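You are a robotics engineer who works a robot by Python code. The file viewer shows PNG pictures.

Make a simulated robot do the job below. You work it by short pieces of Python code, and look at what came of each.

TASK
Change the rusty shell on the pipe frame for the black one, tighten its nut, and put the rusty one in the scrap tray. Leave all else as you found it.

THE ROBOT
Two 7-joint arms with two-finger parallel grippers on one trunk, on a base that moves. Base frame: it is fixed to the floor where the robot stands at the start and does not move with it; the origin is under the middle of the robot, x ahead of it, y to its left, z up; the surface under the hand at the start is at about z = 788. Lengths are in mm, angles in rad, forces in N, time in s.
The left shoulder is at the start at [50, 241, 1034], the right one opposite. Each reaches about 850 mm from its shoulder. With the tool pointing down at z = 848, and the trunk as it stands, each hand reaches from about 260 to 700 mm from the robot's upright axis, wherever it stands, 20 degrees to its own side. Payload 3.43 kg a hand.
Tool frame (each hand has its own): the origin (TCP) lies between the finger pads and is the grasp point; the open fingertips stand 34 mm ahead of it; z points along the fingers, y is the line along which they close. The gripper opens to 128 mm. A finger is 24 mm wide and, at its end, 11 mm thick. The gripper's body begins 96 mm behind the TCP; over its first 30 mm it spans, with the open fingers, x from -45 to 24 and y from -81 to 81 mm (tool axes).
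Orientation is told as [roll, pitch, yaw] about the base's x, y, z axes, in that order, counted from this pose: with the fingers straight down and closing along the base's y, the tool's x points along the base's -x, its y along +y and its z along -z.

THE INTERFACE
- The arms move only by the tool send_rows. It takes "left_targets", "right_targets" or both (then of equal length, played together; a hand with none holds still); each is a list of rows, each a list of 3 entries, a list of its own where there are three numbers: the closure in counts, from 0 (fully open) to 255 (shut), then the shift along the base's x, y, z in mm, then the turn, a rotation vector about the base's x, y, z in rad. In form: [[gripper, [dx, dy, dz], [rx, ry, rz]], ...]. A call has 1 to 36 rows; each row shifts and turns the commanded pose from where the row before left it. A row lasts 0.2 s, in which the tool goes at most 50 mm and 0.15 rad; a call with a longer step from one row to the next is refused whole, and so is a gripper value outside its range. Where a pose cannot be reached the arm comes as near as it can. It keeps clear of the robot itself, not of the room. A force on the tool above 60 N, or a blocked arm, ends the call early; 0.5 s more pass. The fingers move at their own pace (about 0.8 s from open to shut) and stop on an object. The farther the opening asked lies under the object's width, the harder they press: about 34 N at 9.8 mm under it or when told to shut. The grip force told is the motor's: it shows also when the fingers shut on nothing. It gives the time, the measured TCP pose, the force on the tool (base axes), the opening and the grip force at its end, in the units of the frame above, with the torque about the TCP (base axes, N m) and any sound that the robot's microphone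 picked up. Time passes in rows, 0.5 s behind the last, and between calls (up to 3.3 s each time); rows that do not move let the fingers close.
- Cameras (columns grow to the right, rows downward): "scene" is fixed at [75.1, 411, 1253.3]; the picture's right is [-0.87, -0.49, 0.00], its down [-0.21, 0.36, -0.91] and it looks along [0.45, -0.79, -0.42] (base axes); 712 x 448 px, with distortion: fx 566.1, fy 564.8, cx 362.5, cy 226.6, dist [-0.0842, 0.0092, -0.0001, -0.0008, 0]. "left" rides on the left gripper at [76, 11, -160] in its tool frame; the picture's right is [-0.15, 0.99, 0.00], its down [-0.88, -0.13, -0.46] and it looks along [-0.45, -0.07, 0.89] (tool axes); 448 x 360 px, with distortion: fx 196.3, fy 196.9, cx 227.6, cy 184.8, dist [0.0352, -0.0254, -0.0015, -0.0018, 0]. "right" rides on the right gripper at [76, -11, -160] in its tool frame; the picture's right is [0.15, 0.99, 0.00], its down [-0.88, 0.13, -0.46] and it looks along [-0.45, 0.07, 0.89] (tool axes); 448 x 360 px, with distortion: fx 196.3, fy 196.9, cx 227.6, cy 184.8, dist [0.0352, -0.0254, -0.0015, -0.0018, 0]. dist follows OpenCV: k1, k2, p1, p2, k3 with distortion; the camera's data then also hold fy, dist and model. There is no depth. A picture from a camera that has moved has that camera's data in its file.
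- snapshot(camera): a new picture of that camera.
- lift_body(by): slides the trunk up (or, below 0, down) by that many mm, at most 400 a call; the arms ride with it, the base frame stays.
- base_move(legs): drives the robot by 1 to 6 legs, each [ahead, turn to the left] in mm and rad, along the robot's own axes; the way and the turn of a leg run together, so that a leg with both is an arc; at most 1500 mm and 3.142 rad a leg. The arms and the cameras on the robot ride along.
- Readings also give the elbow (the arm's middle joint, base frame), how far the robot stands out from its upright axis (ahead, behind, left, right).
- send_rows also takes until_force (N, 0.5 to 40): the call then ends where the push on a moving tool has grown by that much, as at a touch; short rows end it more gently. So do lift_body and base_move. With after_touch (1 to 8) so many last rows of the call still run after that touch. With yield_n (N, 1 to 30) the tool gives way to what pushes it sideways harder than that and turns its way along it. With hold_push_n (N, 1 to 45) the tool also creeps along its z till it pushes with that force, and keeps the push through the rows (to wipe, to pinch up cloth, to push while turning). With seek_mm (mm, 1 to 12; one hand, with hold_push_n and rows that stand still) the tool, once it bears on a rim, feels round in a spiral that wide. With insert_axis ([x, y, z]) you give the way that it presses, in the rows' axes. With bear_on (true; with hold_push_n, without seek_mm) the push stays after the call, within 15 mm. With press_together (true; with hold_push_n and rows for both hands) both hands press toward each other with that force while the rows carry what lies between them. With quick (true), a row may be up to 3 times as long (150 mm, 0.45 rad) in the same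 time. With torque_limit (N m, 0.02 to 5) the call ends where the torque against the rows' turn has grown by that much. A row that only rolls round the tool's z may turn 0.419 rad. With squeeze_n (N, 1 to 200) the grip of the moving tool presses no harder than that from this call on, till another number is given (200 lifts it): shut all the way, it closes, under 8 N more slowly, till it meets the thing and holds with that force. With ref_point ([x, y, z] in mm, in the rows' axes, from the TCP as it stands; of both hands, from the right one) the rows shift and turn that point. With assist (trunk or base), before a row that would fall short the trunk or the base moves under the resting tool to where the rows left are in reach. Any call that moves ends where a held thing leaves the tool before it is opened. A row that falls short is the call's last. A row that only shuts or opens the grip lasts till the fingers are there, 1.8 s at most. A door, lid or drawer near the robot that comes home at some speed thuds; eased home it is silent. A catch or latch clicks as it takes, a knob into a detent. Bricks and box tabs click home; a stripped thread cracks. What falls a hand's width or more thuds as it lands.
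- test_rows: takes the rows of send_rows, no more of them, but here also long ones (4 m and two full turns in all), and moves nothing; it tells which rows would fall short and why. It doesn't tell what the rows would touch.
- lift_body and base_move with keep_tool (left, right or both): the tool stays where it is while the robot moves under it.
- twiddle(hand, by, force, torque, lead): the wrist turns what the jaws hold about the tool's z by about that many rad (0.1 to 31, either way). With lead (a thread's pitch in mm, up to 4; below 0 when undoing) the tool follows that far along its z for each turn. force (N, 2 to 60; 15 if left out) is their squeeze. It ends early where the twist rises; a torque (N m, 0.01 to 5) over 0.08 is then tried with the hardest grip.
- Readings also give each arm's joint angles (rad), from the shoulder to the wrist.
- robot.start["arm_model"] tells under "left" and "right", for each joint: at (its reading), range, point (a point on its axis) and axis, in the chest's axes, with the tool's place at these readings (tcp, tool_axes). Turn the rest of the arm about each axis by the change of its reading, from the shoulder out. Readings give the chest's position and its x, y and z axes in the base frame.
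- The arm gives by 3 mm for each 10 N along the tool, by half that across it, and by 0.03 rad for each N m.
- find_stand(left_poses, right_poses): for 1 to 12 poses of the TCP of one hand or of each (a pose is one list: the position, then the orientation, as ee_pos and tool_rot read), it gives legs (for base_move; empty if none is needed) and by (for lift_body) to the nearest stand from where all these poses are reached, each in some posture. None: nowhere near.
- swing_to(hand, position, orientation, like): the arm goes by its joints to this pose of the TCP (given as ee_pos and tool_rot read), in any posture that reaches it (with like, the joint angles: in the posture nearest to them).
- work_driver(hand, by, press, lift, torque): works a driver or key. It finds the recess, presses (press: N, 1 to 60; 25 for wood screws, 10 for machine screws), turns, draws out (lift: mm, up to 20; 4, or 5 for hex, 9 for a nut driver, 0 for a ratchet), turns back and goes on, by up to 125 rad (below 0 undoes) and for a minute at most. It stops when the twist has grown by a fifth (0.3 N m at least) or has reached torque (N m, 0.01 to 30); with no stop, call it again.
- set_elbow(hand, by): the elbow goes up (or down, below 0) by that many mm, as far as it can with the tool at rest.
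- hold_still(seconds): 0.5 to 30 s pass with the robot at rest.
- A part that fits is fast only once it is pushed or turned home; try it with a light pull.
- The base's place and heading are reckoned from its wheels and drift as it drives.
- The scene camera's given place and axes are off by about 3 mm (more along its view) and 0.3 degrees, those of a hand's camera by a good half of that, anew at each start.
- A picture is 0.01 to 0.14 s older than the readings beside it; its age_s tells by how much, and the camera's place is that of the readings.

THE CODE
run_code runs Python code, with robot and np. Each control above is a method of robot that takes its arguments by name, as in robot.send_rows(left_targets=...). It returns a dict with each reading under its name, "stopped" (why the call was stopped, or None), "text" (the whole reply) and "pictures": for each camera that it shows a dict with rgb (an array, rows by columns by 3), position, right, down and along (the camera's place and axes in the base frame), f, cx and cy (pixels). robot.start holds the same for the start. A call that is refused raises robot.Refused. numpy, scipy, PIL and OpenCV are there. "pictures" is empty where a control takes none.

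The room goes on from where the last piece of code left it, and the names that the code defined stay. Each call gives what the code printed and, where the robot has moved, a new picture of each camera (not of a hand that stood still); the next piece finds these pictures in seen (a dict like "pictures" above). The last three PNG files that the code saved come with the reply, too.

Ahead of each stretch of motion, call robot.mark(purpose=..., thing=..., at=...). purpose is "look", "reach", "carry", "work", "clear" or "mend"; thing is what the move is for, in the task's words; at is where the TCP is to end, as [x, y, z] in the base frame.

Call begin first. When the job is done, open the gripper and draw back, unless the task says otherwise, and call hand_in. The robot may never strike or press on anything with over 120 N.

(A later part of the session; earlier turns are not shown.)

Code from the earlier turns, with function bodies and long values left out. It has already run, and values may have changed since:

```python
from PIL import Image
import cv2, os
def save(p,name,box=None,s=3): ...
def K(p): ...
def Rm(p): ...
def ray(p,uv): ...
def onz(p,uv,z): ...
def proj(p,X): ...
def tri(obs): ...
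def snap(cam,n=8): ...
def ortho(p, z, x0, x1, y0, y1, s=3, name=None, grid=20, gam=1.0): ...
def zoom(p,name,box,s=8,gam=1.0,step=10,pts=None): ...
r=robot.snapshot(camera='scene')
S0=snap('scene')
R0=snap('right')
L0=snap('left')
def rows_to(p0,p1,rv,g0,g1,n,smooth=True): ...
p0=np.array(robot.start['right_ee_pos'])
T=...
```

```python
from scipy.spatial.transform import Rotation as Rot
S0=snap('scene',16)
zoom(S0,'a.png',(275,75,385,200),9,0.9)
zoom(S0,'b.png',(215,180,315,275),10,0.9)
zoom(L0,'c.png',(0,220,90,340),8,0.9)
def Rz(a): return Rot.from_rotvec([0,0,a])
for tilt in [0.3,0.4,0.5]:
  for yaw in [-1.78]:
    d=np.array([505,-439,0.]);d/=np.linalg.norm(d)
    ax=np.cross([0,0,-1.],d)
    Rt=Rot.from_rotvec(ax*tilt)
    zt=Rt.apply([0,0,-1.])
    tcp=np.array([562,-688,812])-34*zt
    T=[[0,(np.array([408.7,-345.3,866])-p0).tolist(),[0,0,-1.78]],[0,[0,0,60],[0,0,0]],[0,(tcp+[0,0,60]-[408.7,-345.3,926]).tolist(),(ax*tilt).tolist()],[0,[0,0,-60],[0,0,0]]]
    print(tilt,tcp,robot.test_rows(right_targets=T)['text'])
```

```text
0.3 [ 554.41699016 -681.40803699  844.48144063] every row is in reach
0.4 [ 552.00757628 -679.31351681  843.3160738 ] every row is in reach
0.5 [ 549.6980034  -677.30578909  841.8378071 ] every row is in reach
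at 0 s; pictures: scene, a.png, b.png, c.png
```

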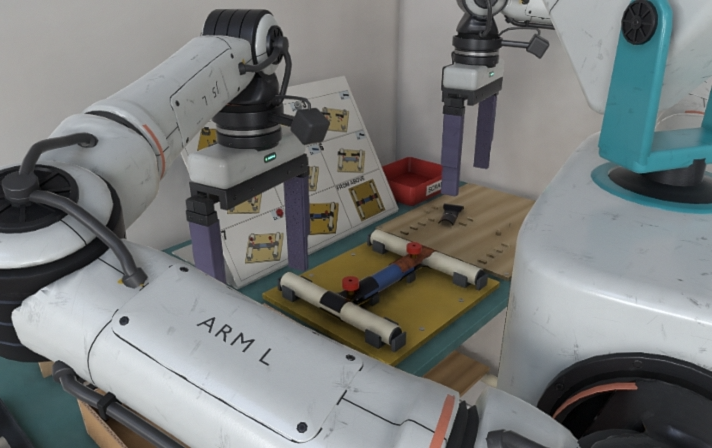

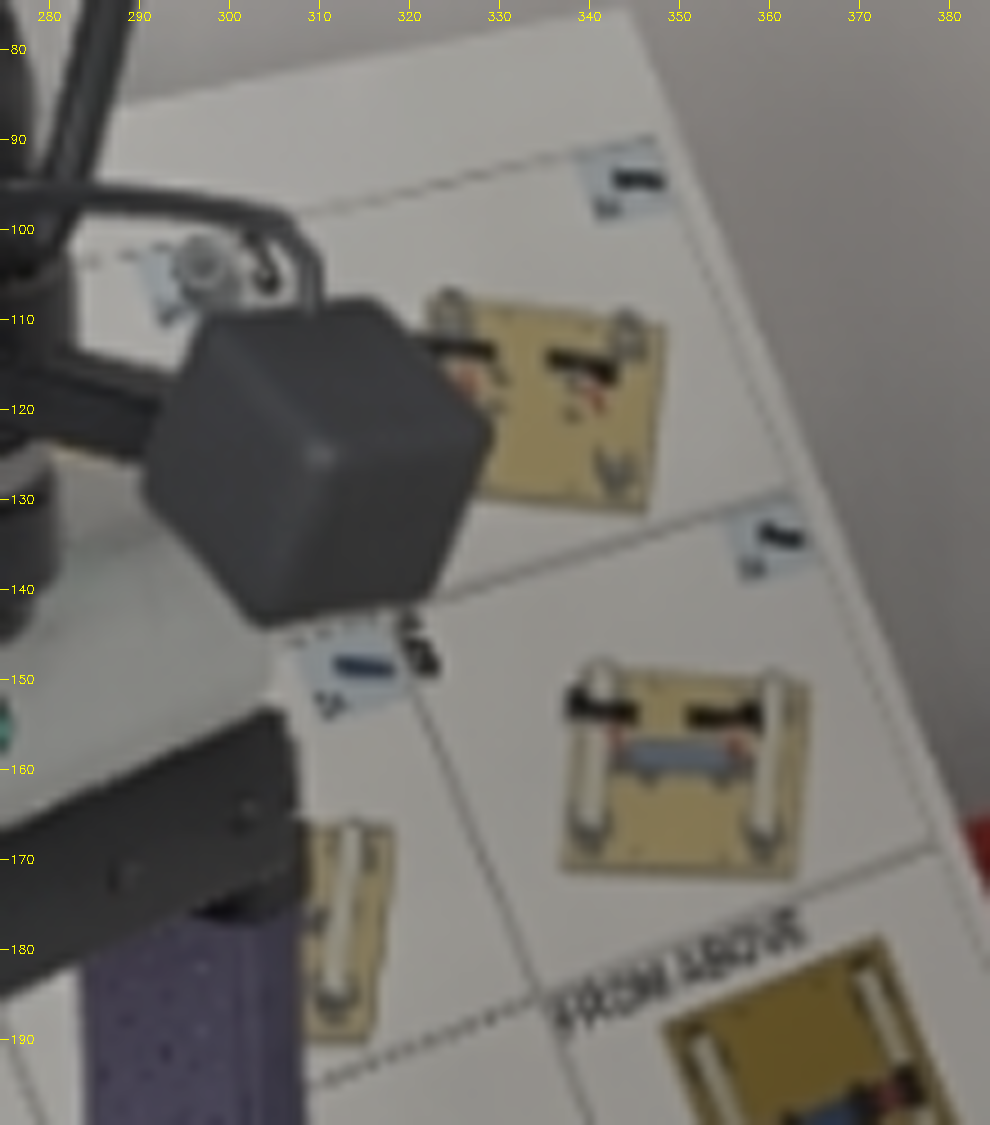

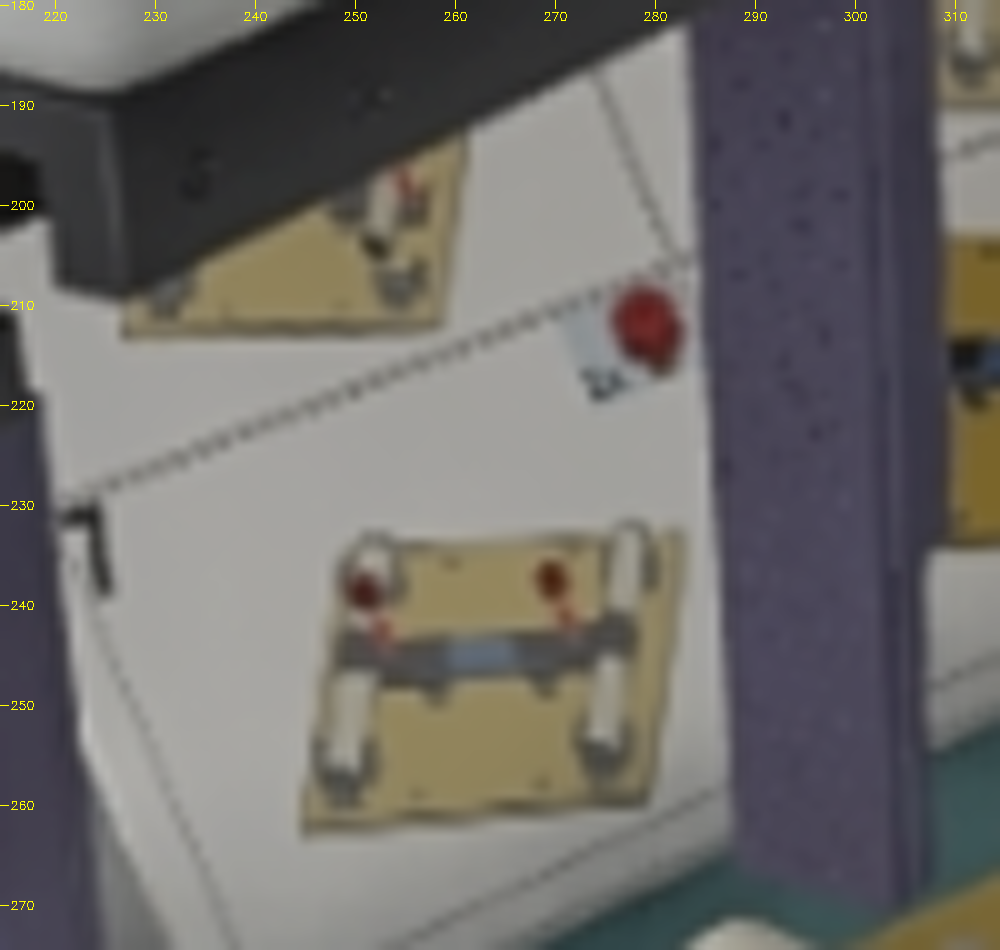

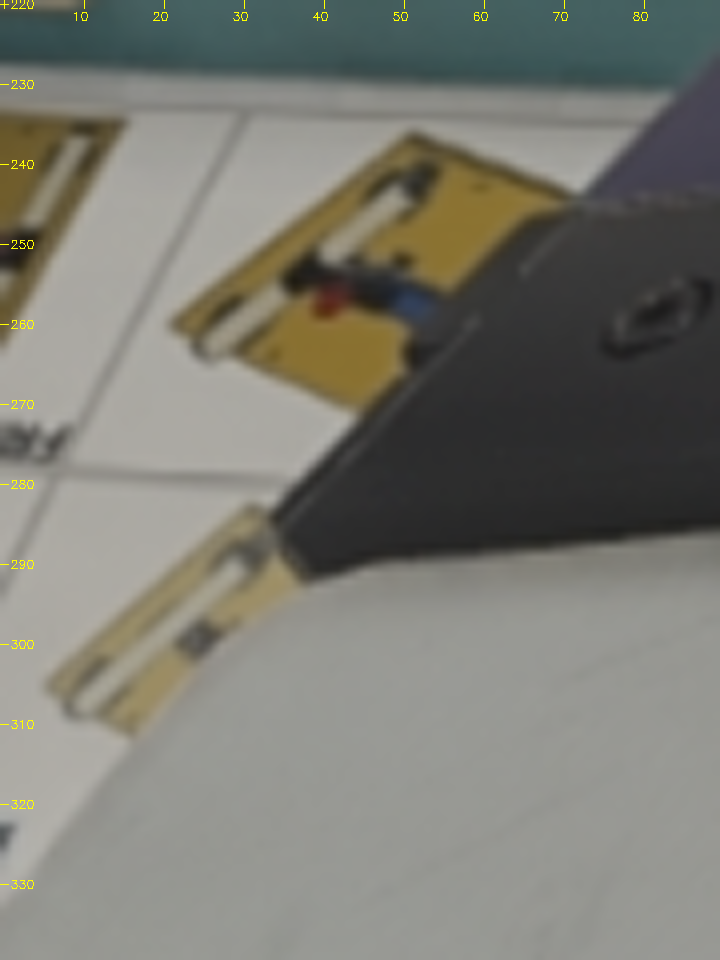

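```python
from scipy.spatial.transform import Slerp
def cnt(w): return int(round(np.clip(255*(1-w/128.),0,255)))
ST={'p':np.array(robot.start['right_ee_pos'],float),'R':Rot.identity(),'g':0}
LOG=[]
def show(r):
    LOG.append(r)
    print('stopped:',r['stopped'])
    print('\n'.join(l for l in r['text'].split('\n') if not l.startswith(('left_','chest axes','stands out','trunk travel'))))
def prof(n):
    w=np.ones(n)
    if n>=6: w[0]=w[-1]=0.35; w[1]=w[-2]=0.75
    elif n>=3: w[0]=w[-1]=0.6
    return np.concatenate([[0],np.cumsum(w)/w.sum()])
def bez(P,t):
    P=[np.array(p,float) for p in P]
    while len(P)>1: P=[a*(1-t)+b*t for a,b in zip(P[:-1],P[1:])]
    return P[0]
def plan(ctrl,R1=None,g1=None,v=40,w=0.14,rwin=(0,1),gwin=(0,0.7)):
    P=[ST['p']]+[np.array(c,float) for c in ctrl]
    R0_=ST['R']; R1=R0_ if R1 is None else R1; g0=ST['g']; g1=g0 if g1 is None else g1
    pts=np.array([bez(P,t) for t in np.linspace(0,1,400)]); L=np.concatenate([[0],np.cumsum(np.linalg.norm(np.diff(pts,axis=0),axis=1))])+np.linspace(0,1e-6,400)
    rv=(R1*R0_.inv()).as_rotvec()
    for n in range(1,37):
        s=prof(n); q=np.stack([np.interp(s*L[-1],L,pts[:,k]) for k in range(3)],1)
        sr=np.clip((s-rwin[0])/(rwin[1]-rwin[0]),0,1)
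        if np.linalg.norm(np.diff(q,axis=0),axis=1).max()<=v and (np.diff(sr).max()*np.linalg.norm(rv))<=w: break
    else: raise Exception('too long')
    sg=np.clip((s-gwin[0])/(gwin[1]-gwin[0]),0,1)
    rows=[[int(round(g0+(g1-g0)*sg[i+1])),(q[i+1]-q[i]).tolist(),(rv*(sr[i+1]-sr[i])).tolist()] for i in range(n)]
    return rows,P[-1],R1,g1,q
def go(ctrl,R1=None,g1=None,v=40,w=0.14,rwin=(0,1),gwin=(0,0.7),extra=(),**kw):
    rows,p,R1,g1,q=plan(ctrl,R1,g1,v,w,rwin,gwin)
    rows=rows+list(extra)
    r=robot.send_rows(right_targets=rows,**kw); show(r)
    ST.update(p=p,R=R1,g=rows[-1][0])
    if r['stopped']: sync(r)
    return r
def sync(r):
    ST['p']=np.array(r['right_ee_pos'],float); ST['R']=Rot.from_euler('xyz',r['right_tool_rot'])
robot.mark(purpose='reach',thing="the rusty shell's nut",at=[408.7,-345.3,866])
r=go([[408.7,-345.3,930],[408.7,-345.3,890]],Rz(-1.78),cnt(42))
R1=snap('right');S1=snap('scene')
print({k:v for k,v in R1.items() if k!='rgb'})
zoom(R1,'a.png',(170,90,310,230),8,0.7)
zoom(S1,'b.png',(375,200,465,290),12,0.7)
save(R1,'c.png',(0,0,448,280),3)
```

```text
stopped: None
t: 3.5
right_ee_pos: [408.0, -345.9, 889.6]
right_tool_rot: [-0.001, 0.001, -1.781]
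right_force: [-0.1, 0.7, -0.2]
right_wrist_torque: [0.03, -0.04, -0.01]
right_gripper_width: 43.6
right_gripper_force: 0.0
right_joint angles: [-0.394, 2.327, 0.297, 1.908, -0.944, 1.194, -0.881]
right_elbow: [151.5, -461.4, 1226.0]
right joints allow a turn about the tool's z of: [4.014, -2.269]
robot x, y, heading: [-0.6, 5.0, -0.004]
chest position: [-0.2, -0.8, 1032.6]
{'position': array([ 414. , -269.6, 1048.8]), 'right': array([ 0.998 , -0.0629, -0.0036]), 'down': array([-0.0545, -0.8893,  0.4542]), 'along': array([-0.0317, -0.4531, -0.8909]), 'f': 196.3, 'cx': 227.6, 'cy': 184.8, 'fy': 196.9, 'dist': array([ 0.0352, -0.0254, -0.0015, -0.0018,  0.    ]), 'model': 'radial', 'age_s': 0.019}
at 4 s; pictures: scene, right, a.png, b.png, c.png
```

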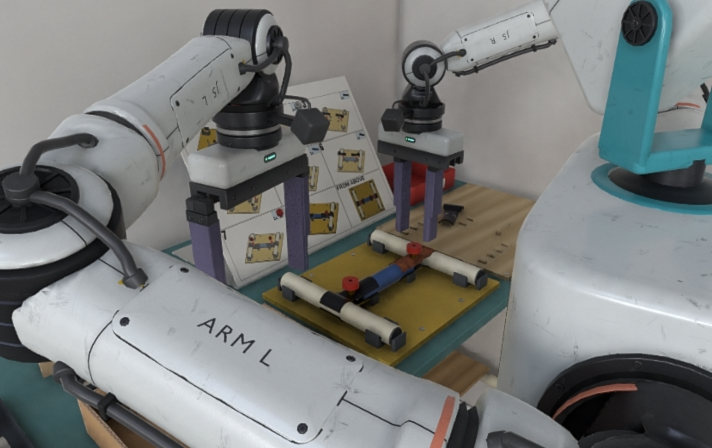

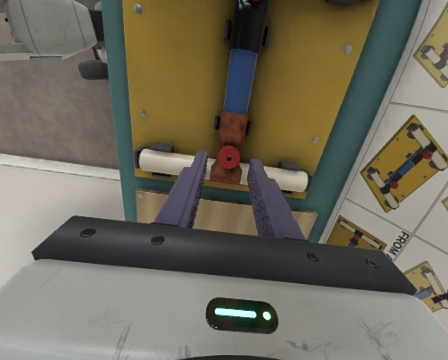

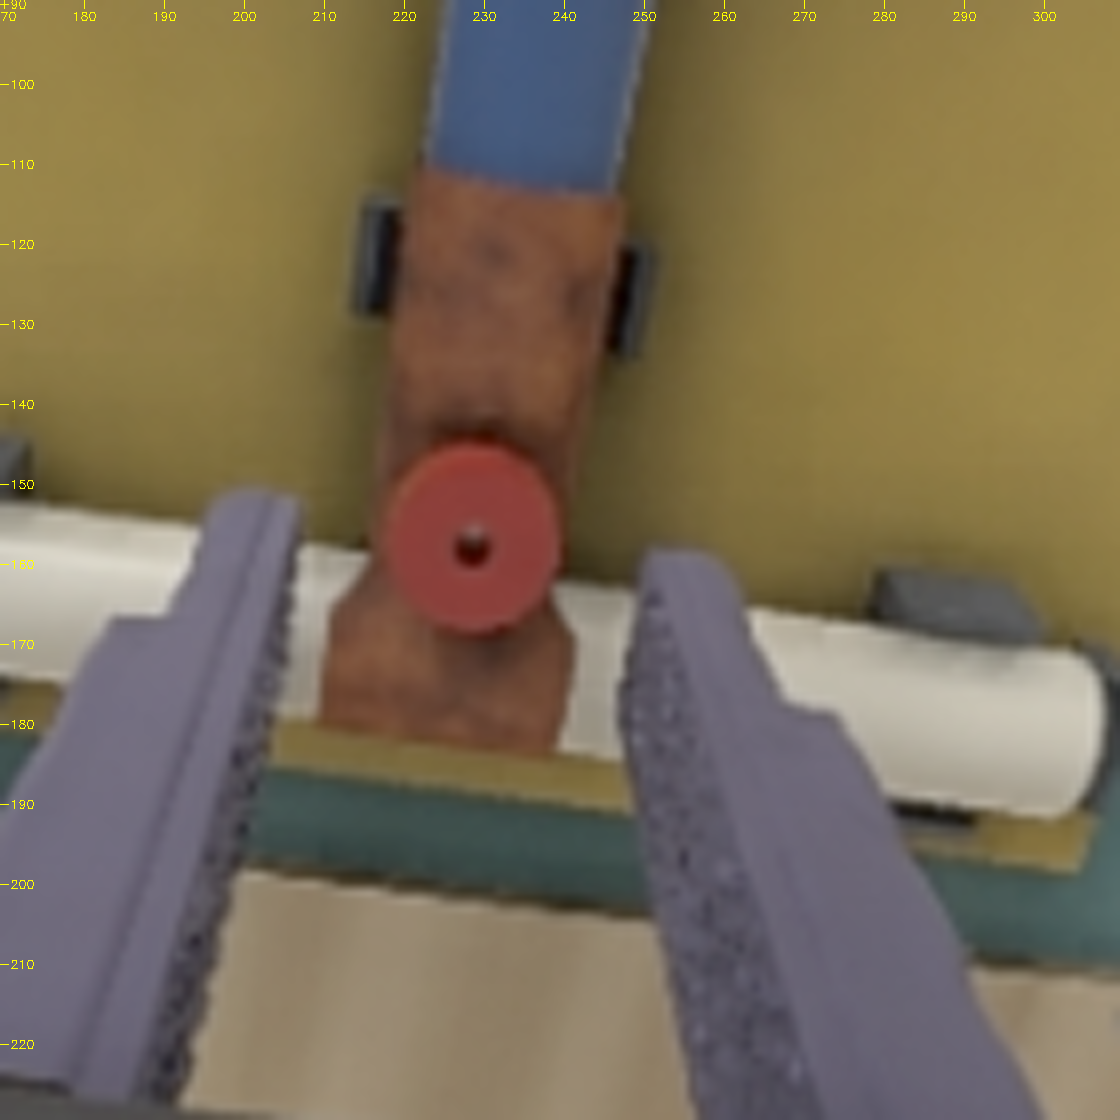

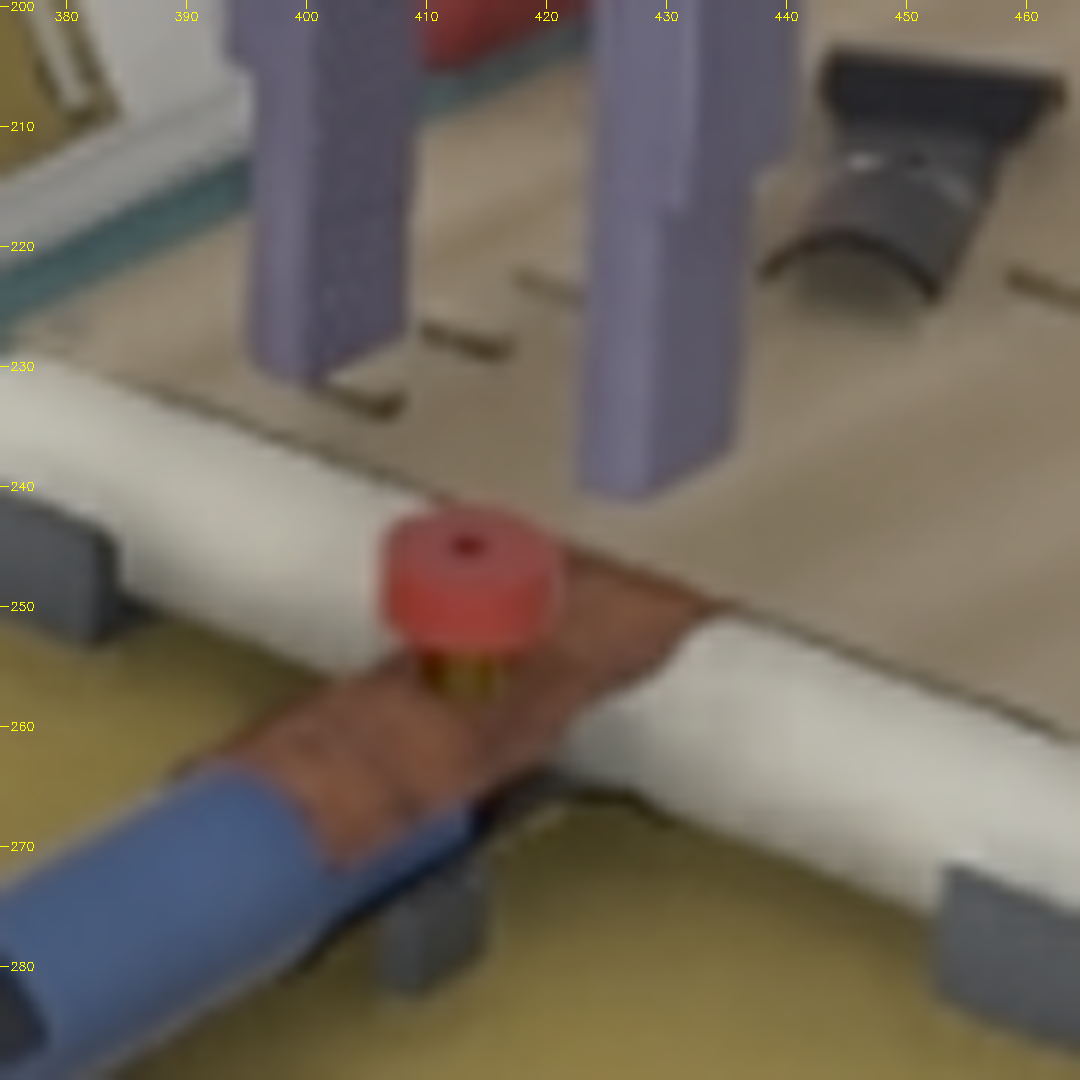

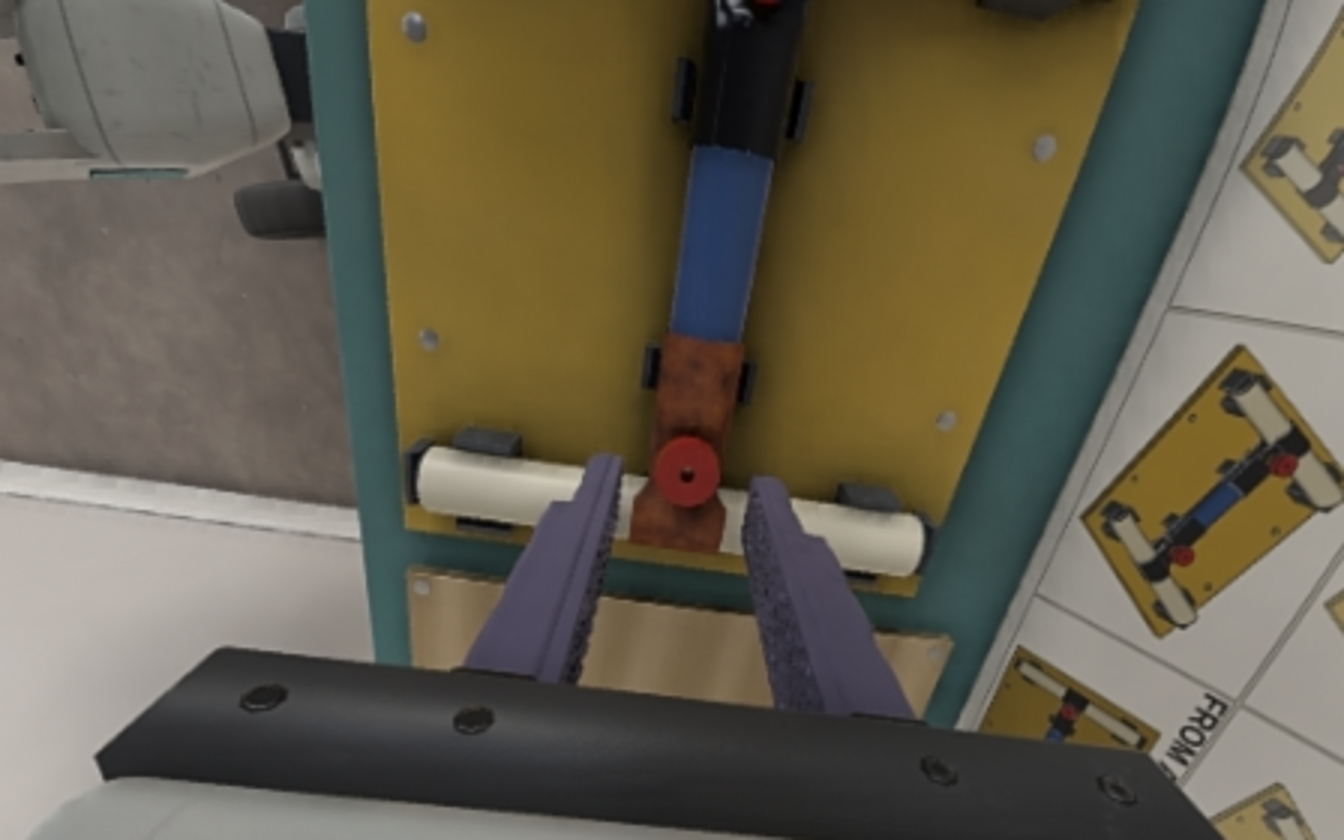

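```python
from scipy.optimize import least_squares
def blob(p,uv,rad,fn):
    u,v=uv; im=fn(p['rgb'].astype(float))
    for it in range(4):
        Y,X=np.mgrid[0:im.shape[0],0:im.shape[1]]; d=np.hypot(X-u,Y-v)
        bg=np.median(im[(d>rad)&(d<rad+2)]); w=(im-bg)*(d<=rad); w=np.clip(w-0.3*w.max(),0,0.4*w.max())
        u,v=(w*X).sum()/w.sum(),(w*Y).sum()/w.sum()
    return (round(u,2),round(v,2))
grey=lambda a:a[...,2]/(a[...,0]+a[...,1]+1)
PT={'sNR':[305.7,-296.2,794.7],'sNL':[326.5,-198.8,794.2],'sFR':[522.5,-343.8,795.],'sFL':[543,-246,795],'bNL':[270,-413.2,791.9],'bFL':[533,-471,792]}
V={'S0':S0,'R0':R0,'R1':R1}
OBS=[]
for n,X in PT.items():
    for vn,p in V.items():
        if n=='bFL' and vn!='R1': continue
        uv=proj(p,X)[0]; b=blob(p,uv,6 if vn=='R1' else 4,grey); print(n,vn,uv.round(1),b); OBS.append((vn,n,b))
OBS=[o for o in OBS if o[1]!='bFL']; del PT['bFL']
PT['nut']=[408.7,-345.3,841]
OBS+=[('S0','nut',(413.5,244.9)),('R0','nut',(239.4,179)),('R1','nut',(228.45,157.8))]
print(tri([(R0,(239.4,179)),(R1,(228.45,157.8))]),tri([(S0,(413.5,244.9)),(R1,(228.45,157.8))]))
T0=np.diag([-1.,1,-1])
def toolR(r): return Rot.from_euler('xyz',r['right_tool_rot']).as_matrix()@T0
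r1=LOG[-1]
def tips(r,hw=12,z=34):
    w=r['right_gripper_width']/2
    return np.array([np.array(r['right_ee_pos'])+toolR(r)@np.array([x,y,z]) for x in (hw,-hw) for y in (-w,w)])
print(proj(R1,tips(r1)).round(1)); print(proj(S1,tips(r1)).round(1))
print(proj(R0,tips(robot.start)).round(1))
zoom(R1,'a.png',(185,135,275,195),14,0.7,pts=proj(R1,tips(r1)))
zoom(S1,'b.png',(385,210,445,260),16,0.7,pts=proj(S1,tips(r1)))
zoom(R0,'c.png',(140,130,320,200),8,0.7,pts=proj(R0,tips(robot.start)))
```

```text
sNR S0 [460.9 299.6] (np.float64(460.66), np.float64(299.72))
sNR R0 [276.8 117.7] (np.float64(276.8), np.float64(117.43))
sNR R1 [140.9 114. ] (np.float64(142.37), np.float64(112.7))
sNL S0 [421.9 328.5] (np.float64(421.32), np.float64(328.23))
sNL R0 [326.7 137.9] (np.float64(326.62), np.float64(137.46))
sNL R1 [135.6   8.7] (np.float64(137.53), np.float64(8.17))
sFR S0 [353.4 254.2] (np.float64(352.68), np.float64(253.39))
sFR R0 [230.  216.9] (np.float64(229.9), np.float64(216.11))
sFR R1 [315.3 142.1] (np.float64(315.09), np.float64(139.9))
sFL S0 [312.1 275.5] (np.float64(310.9), np.float64(274.78))
sFL R0 [271.1 229.4] (np.float64(270.46), np.float64(228.78))
sFL R1 [347.7  49.5] (np.float64(347.74), np.float64(48.82))
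bNL S0 [506.1 273.7] (np.float64(506.03), np.float64(273.26))
bNL R0 [211.   82.6] (np.float64(210.93), np.float64(82.77))
bNL R1 [138.9 197.3] (np.float64(128.64), np.float64(198.53))
bFL R1 [310.  219.7] (np.float64(319.91), np.float64(223.59))
(array([ 409.9, -344.4,  834.8]), [0.5, 0.5]) (array([ 409., -342.,  842.]), [0.8, 0.8])
[[207.6 152.2]
 [249.7 158.3]
 [205.4 173.7]
 [245.3 179.1]]
[[421.4 243.1]
 [399.7 235.2]
 [430.3 238.2]
 [408.7 230.5]]
[[165.2 145.3]
 [288.9 163. ]
 [165.2 167.4]
 [282.6 183.3]]
at 4 s; pictures: a.png, b.png, c.png
```

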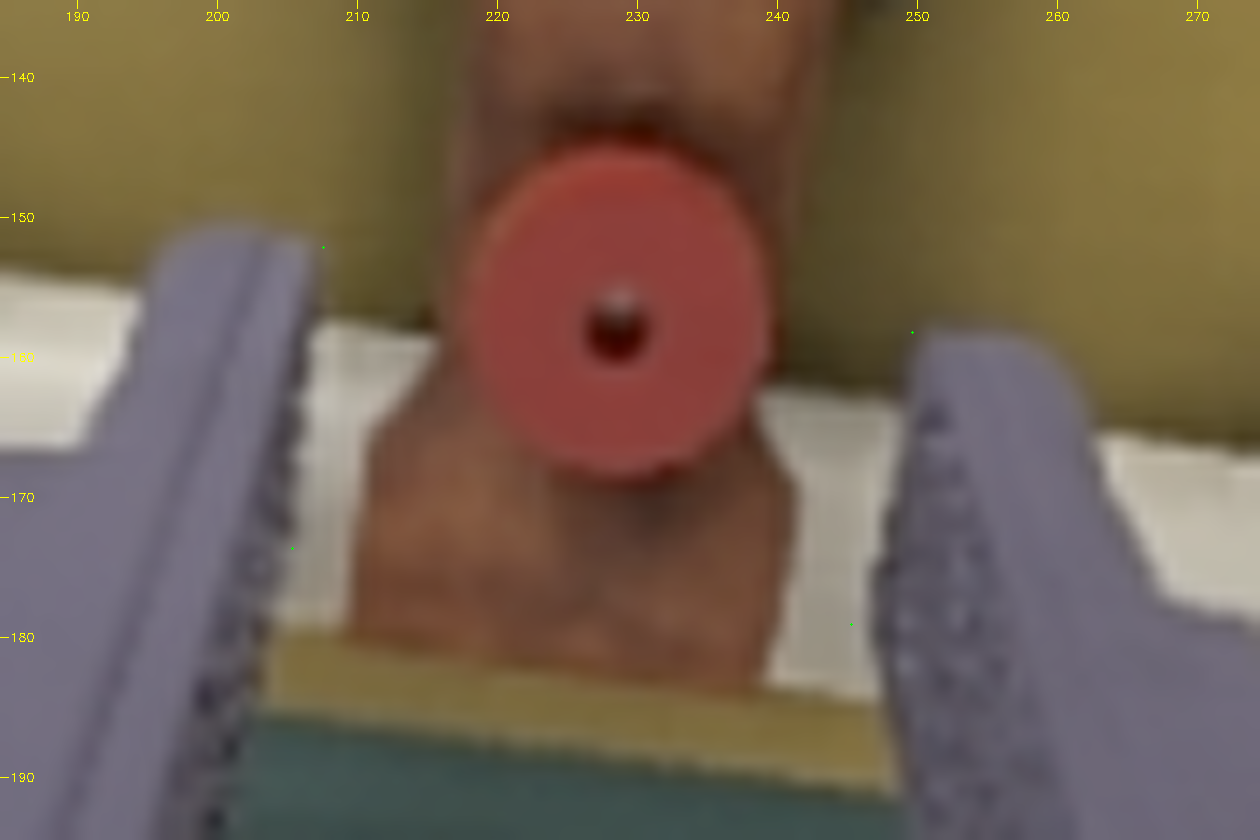

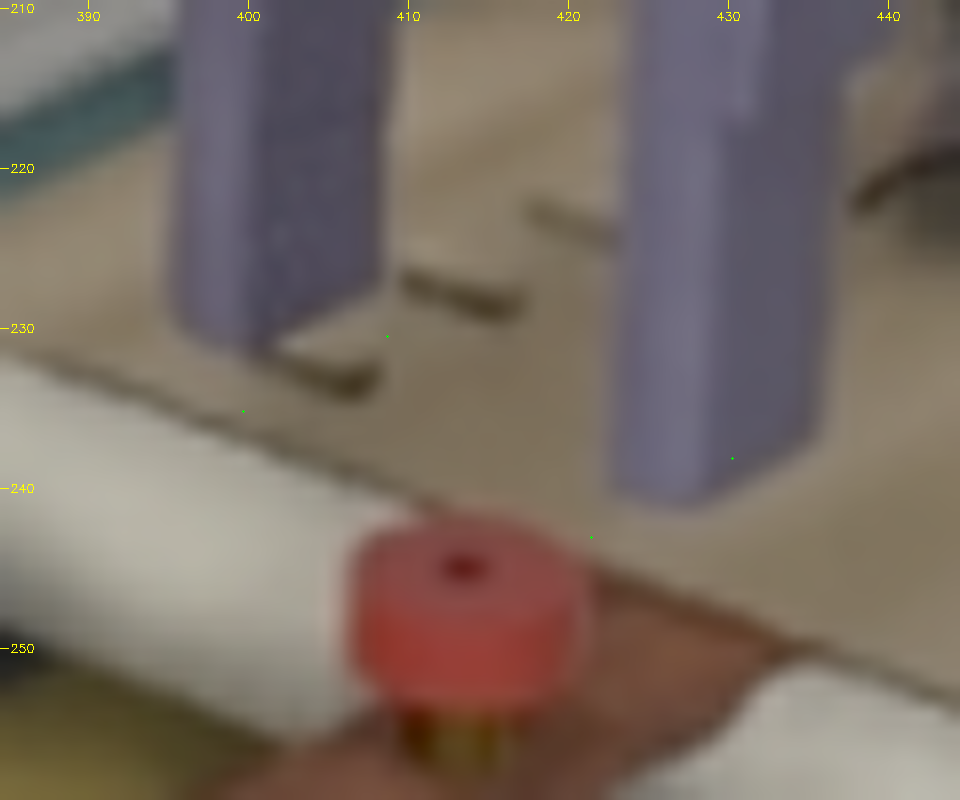

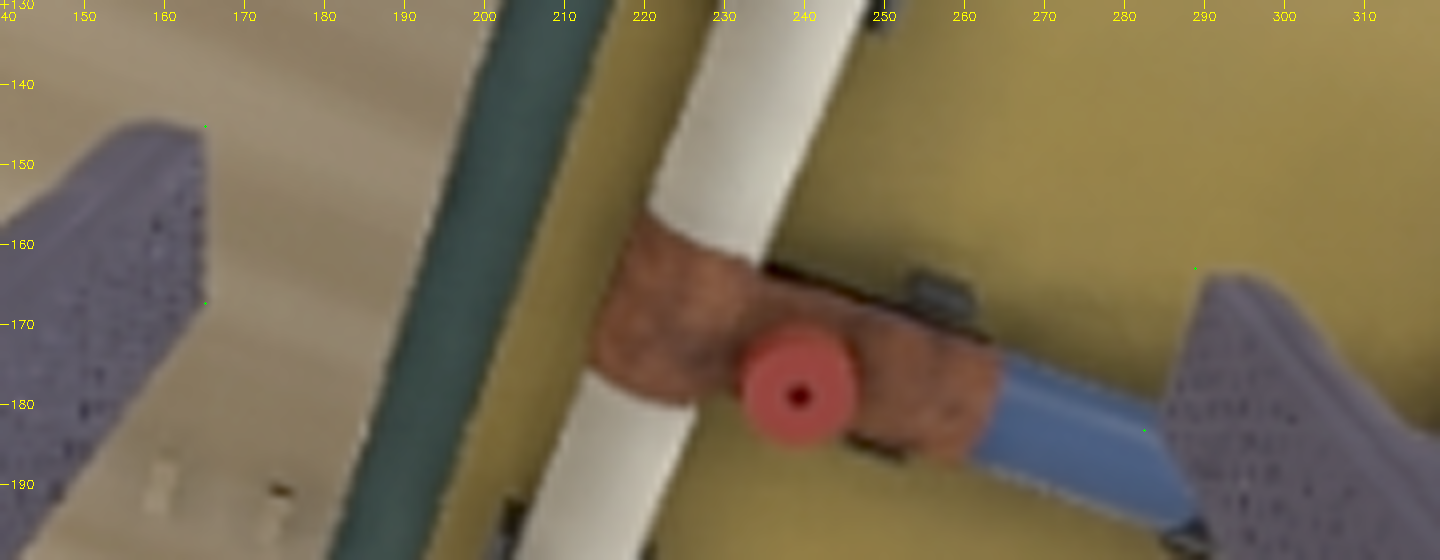

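```python
OBS=[o for o in OBS if not(o[0]=='R1' and o[1]=='bNL')]+[('R1','bNL',(140.2,194.8))]
V['S1']=S1
FIX=[]
t=tips(robot.start,11.5,33.7); FIX+=[('R0',t[0],(165.0,145.8)),('R0',t[1],(290.5,163.8)),('R0',t[2],(165.2,166.2)),('R0',t[3],(284.8,182))]
t=tips(r1,11.5,33.7); FIX+=[('R1',t[0],(207.0,151.8)),('R1',t[1],(250.8,158.2)),('R1',t[3],(246.8,177.5)),('S1',t[1],(400.3,231.7)),('S1',t[3],(408.3,227.5)),('S1',t[0],(422.6,240))]
CAL=np.zeros(12)
def corr(p,c=None):
    c=CAL if c is None else c
    c=c[:6] if p['f']>400 else c[6:12]
    R=Rm(p); q=dict(p); q['position']=p['position']+R.T@c[:3]
    R2=Rot.from_rotvec(c[3:6]).as_matrix()@R; q['right'],q['down'],q['along']=R2; return q
def BA():
    global CAL
    names=list(PT); hv=[v for v in V if v[0]=='R']
    def res(x):
        c=x[:12]; pe=x[12:12+6*len(hv)].reshape(-1,6); X=dict(zip(names,x[12+6*len(hv):].reshape(-1,3)))
        C={k:corr(p,c) for k,p in V.items()}
        for k,e in zip(hv,pe): C[k]=corr(C[k],np.concatenate([e,e]))
        o=[(proj(C[v],X[n])[0]-uv)/0.25 for v,n,uv in OBS]+[(proj(C[v],P_)[0]-uv)/0.6 for v,P_,uv in FIX]
        o.append(c/np.array([2.5,2.5,4,.005,.005,.005,1.3,1.3,2,.003,.003,.003]))
        o.append((pe/np.array([.3,.3,.3,.001,.001,.001])).ravel())
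        zs=np.array([X[n][2] for n in names if n[0]=='s']); o.append((zs-zs.mean())/0.3)
        return np.concatenate(o)
    x0=np.concatenate([CAL,np.zeros(6*len(hv))]+[PT[n] for n in names])
    s=least_squares(res,x0,x_scale='jac'); CAL=s.x[:12]; sd=np.sqrt(np.diag(np.linalg.inv(s.jac.T@s.jac)))
    print('cost',2*s.cost,len(s.fun)-len(x0)); print(CAL.round(4))
    k=12+6*len(hv)
    for i,n in enumerate(names): PT[n]=s.x[k+3*i:k+3*i+3]; print(n,PT[n].round(1),sd[k+3*i:k+3*i+3].round(1))
BA()
print(np.degrees(np.arctan2(*(PT['sNL']+PT['sFL']-PT['sNR']-PT['sFR'])[:2])),np.degrees(np.arctan2(*(PT['sFR']+PT['sFL']-PT['sNR']-PT['sNL'])[:2])))
def circ(c,r,z,n=36): return np.array([[c[0]+r*np.cos(a),c[1]+r*np.sin(a),z] for a in np.linspace(0,2*np.pi,n,endpoint=False)])
N=PT['nut']
M=np.vstack([circ(N,12,N[2]),circ(N,12,N[2]-10),circ(N,5.5,N[2]-24,12)])
zoom(S1,'a.png',(385,225,445,280),16,0.7,pts=proj(corr(S1),M))
zoom(R1,'b.png',(195,135,265,195),14,0.7,pts=proj(corr(R1),M))
ortho(corr(R1),815,370,460,-400,-280,9,'c.png',10,0.7)
```

```text
cost 44.418095737057115 42
[ 2.0470e-01  5.0130e-01  4.0834e+00  5.3000e-03  2.0000e-04  1.7000e-03
 -4.1190e-01  6.7670e-01  1.4685e+00 -1.0000e-03 -3.0000e-04 -2.0000e-04]
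sNR [ 306.1 -296.2  789.7] [0.4 0.4 0.7]
sNL [ 327.  -198.7  789.8] [0.5 0.5 0.7]
sFR [ 523.7 -343.8  789.8] [0.6 0.5 0.7]
sFL [ 545.1 -246.3  789.7] [0.6 0.5 0.7]
bNL [ 270.6 -413.4  786.9] [0.4 0.5 0.8]
nut [ 409.5 -345.1  835.1] [0.3 0.4 0.7]
12.25706814102207 102.32509370327696
at 4 s; pictures: a.png, b.png, c.png
```

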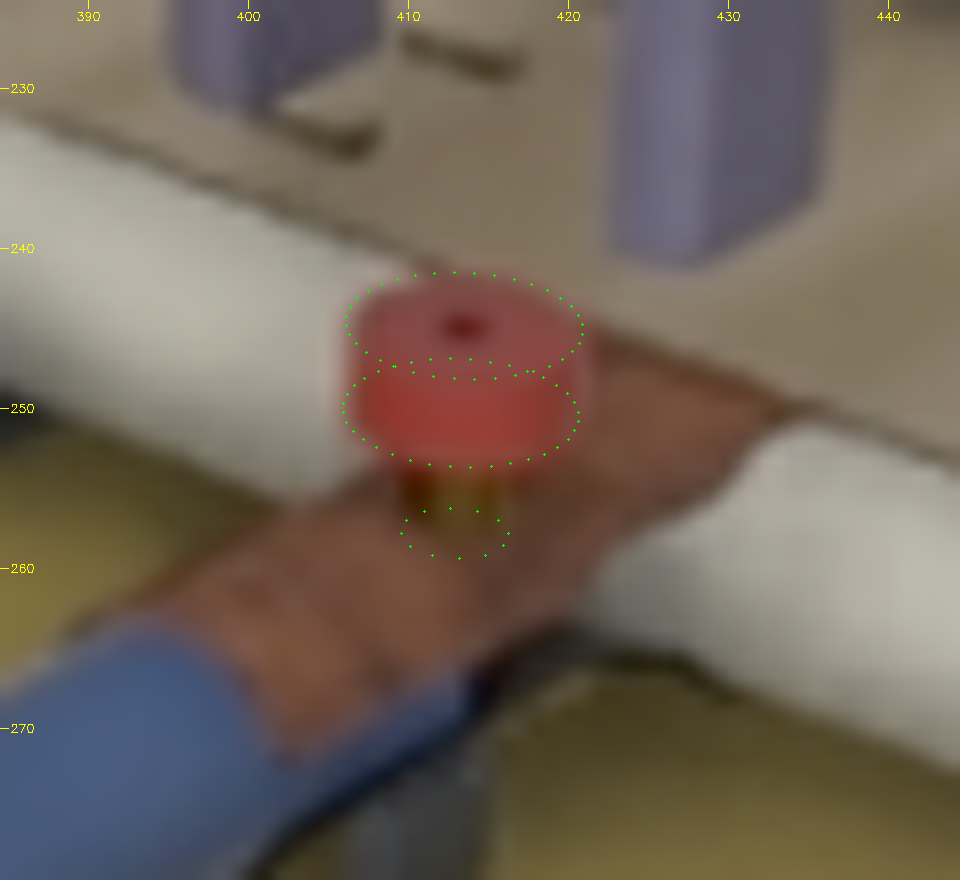

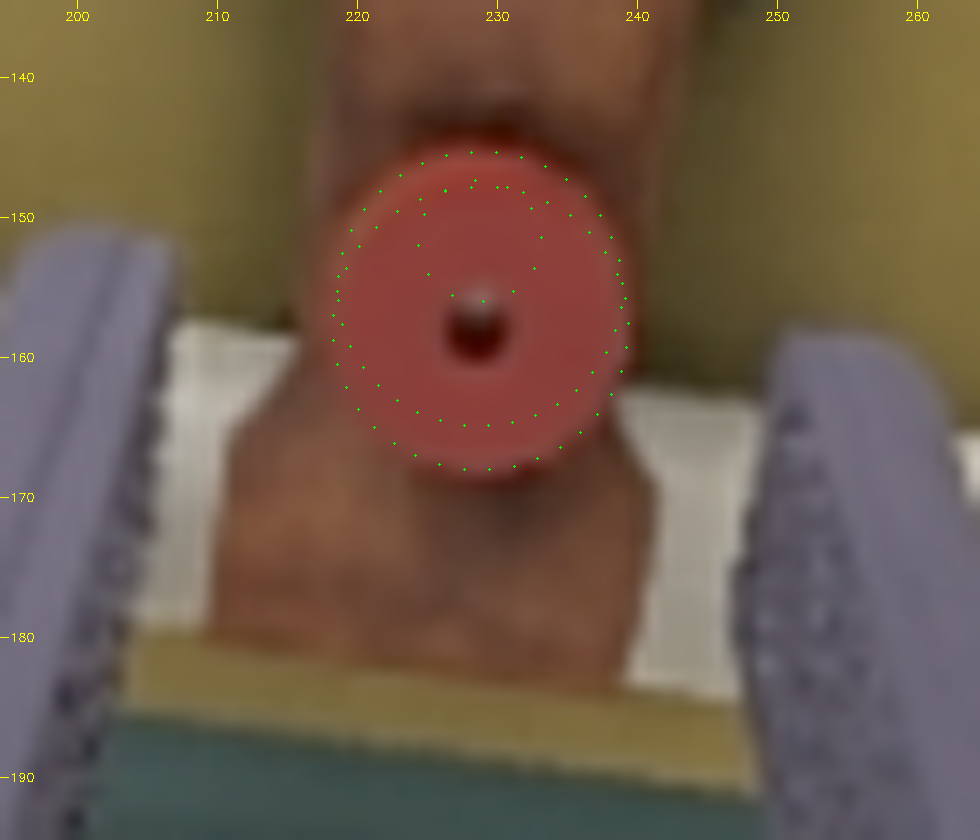

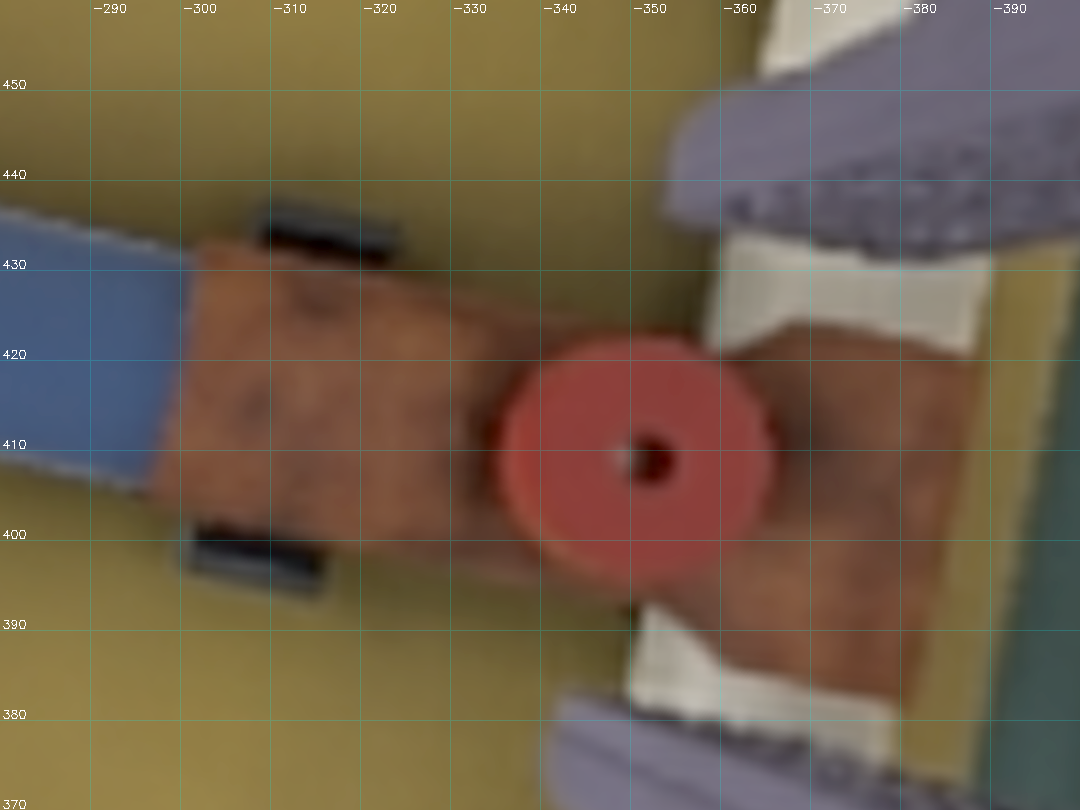

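```python
a=np.radians(12.3); U=np.array([np.sin(a),np.cos(a),0]); W=np.array([np.cos(a),-np.sin(a),0]); Z=np.array([0,0,1.])
N0=np.array([N[0],N[1],0])
o,d=ray(corr(S0),(350.0,280.0)); tt=((N0-o)@W)/(d@W); NL=o+tt*d; print('left nut',NL,(NL-N0)@U)
def model(zc=805.5,du=-26):
    M=[]
    for w in (-60,-20,20,60,-110):
        for b in np.linspace(0,2*np.pi,24,endpoint=False): M.append(N0+U*(du+14*np.cos(b))+W*w+Z*(zc+14*np.sin(b)))
    for u in (48,80):
        for b in np.linspace(0,2*np.pi,24,endpoint=False): M.append(N0+U*u+W*14*np.cos(b)+Z*(zc+14*np.sin(b)))
    return np.array(M)
M=model()
zoom(S0,'a.png',(360,220,490,300),10,0.7,pts=proj(corr(S0),M))
zoom(R0,'b.png',(195,100,295,210),10,0.7,pts=proj(corr(R0),M))
zoom(S0,'c.png',(465,205,525,270),16,1.3)
```

```text
left nut [ 441.67604818 -197.70107679  834.91175915] 150.88006091509382
at 4 s; pictures: a.png, b.png, c.png
```

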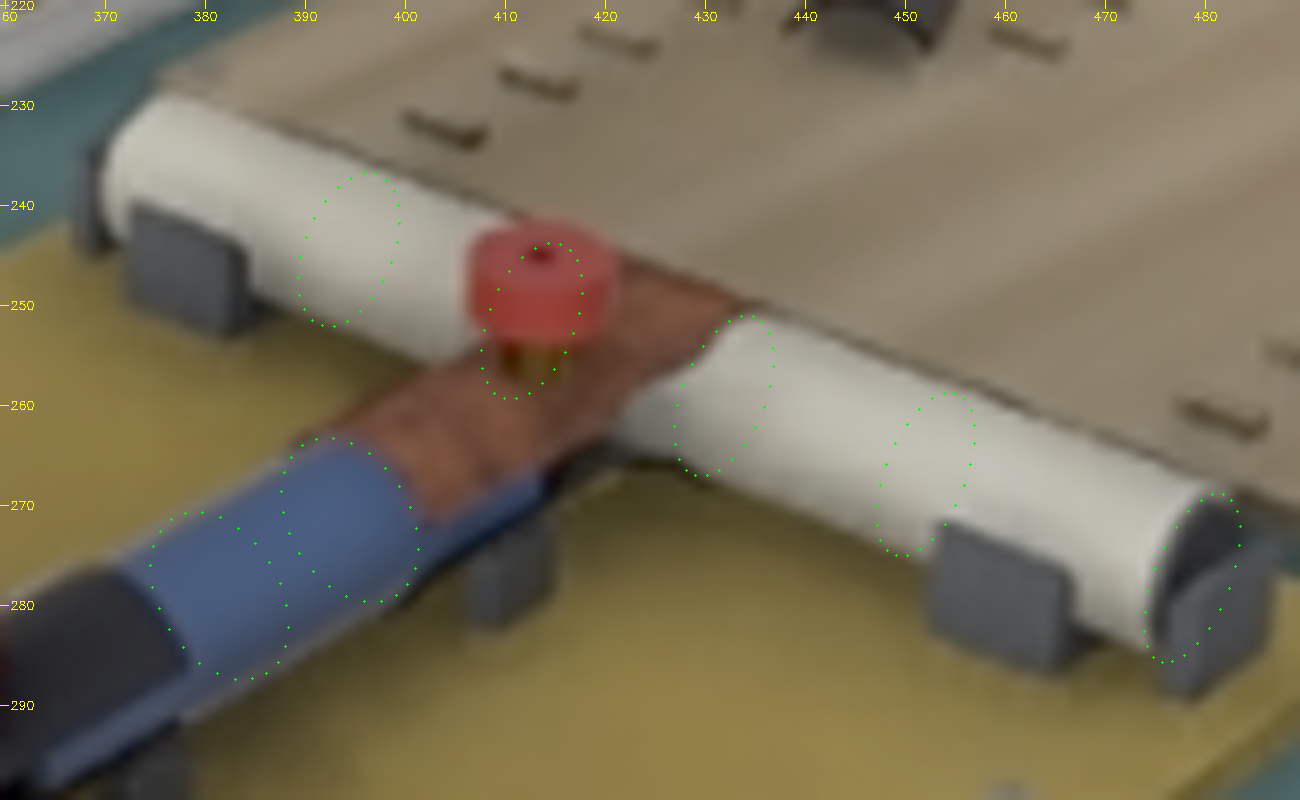

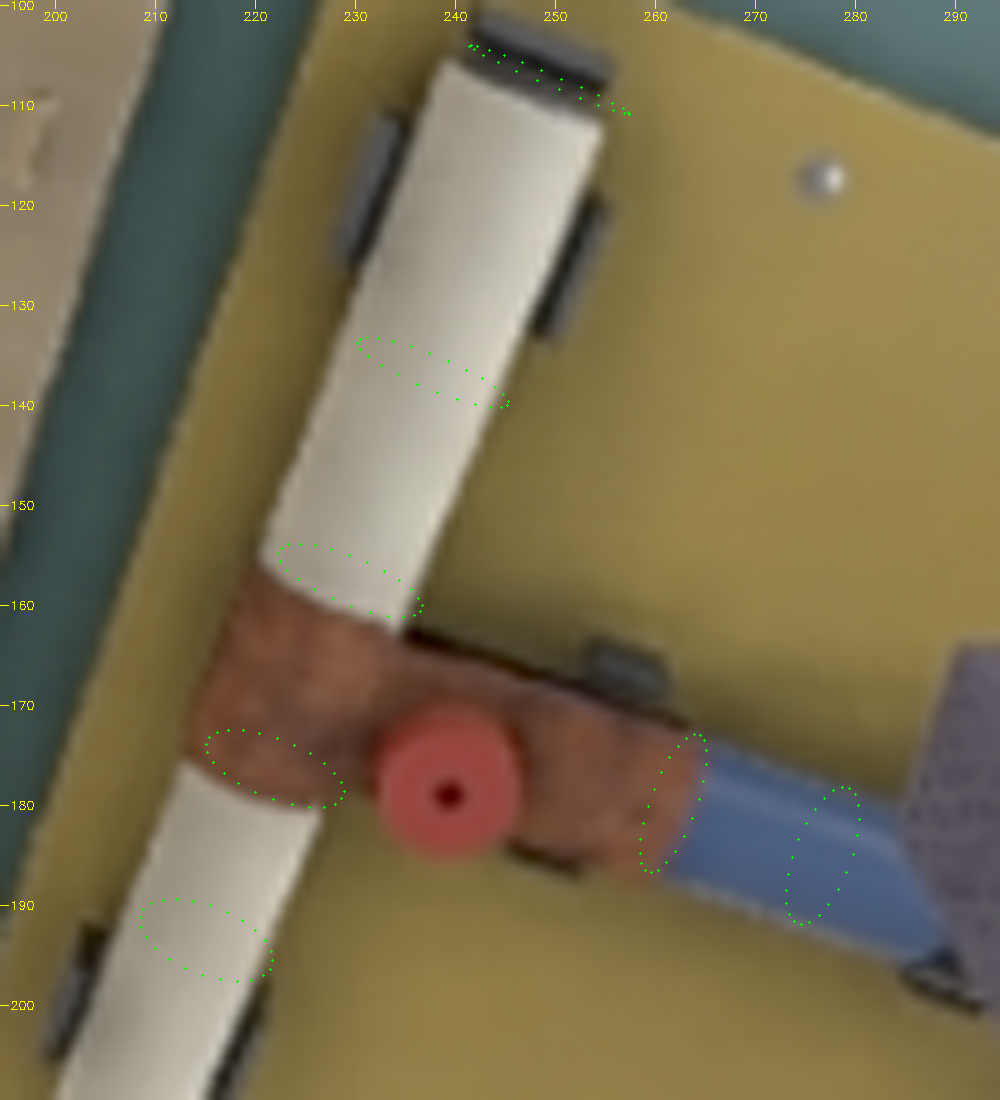

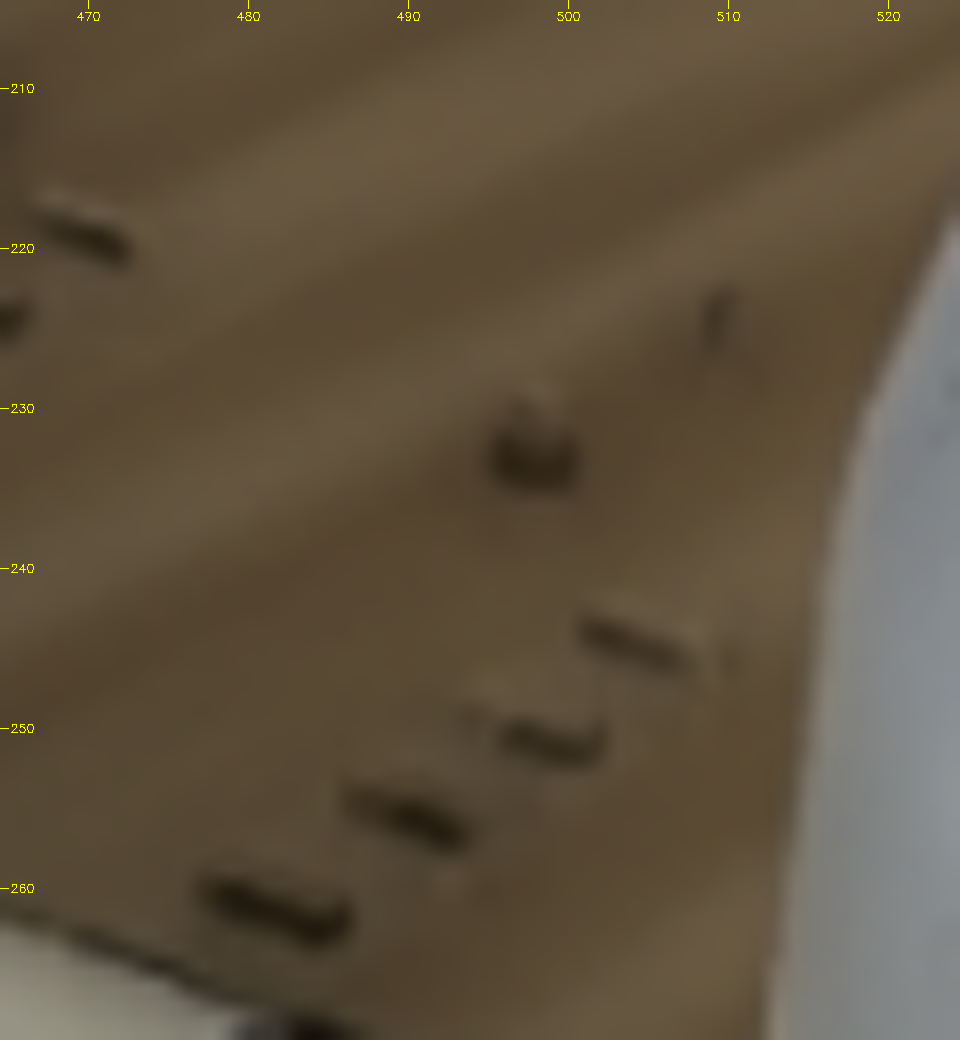

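```python
r=go([[410.1,-344.8,858.3]],None,cnt(32),v=12,extra=[[255,[0,0,0],[0,0,0]]])
R2=snap('right');S2=snap('scene'); r2=r
zoom(R2,'a.png',(185,130,275,210),12,0.7)
zoom(S2,'b.png',(385,225,445,280),16,0.7)
```

```text
stopped: None
t: 5.5
right_ee_pos: [409.2, -344.9, 857.9]
right_tool_rot: [-0.009, -0.001, -1.782]
right_force: [-1.8, -0.2, 0.4]
right_wrist_torque: [0.02, 0.07, 0.0]
right_gripper_width: 23.9
right_gripper_force: 34.9
right_joint angles: [-0.466, 2.328, 0.284, 1.927, -0.988, 1.112, -0.857]
right_elbow: [163.0, -464.2, 1219.4]
right joints allow a turn about the tool's z of: [4.014, -2.269]
robot x, y, heading: [-0.6, 5.0, -0.004]
chest position: [-0.3, -0.8, 1032.6]
at 5 s; pictures: scene, right, a.png, b.png
```

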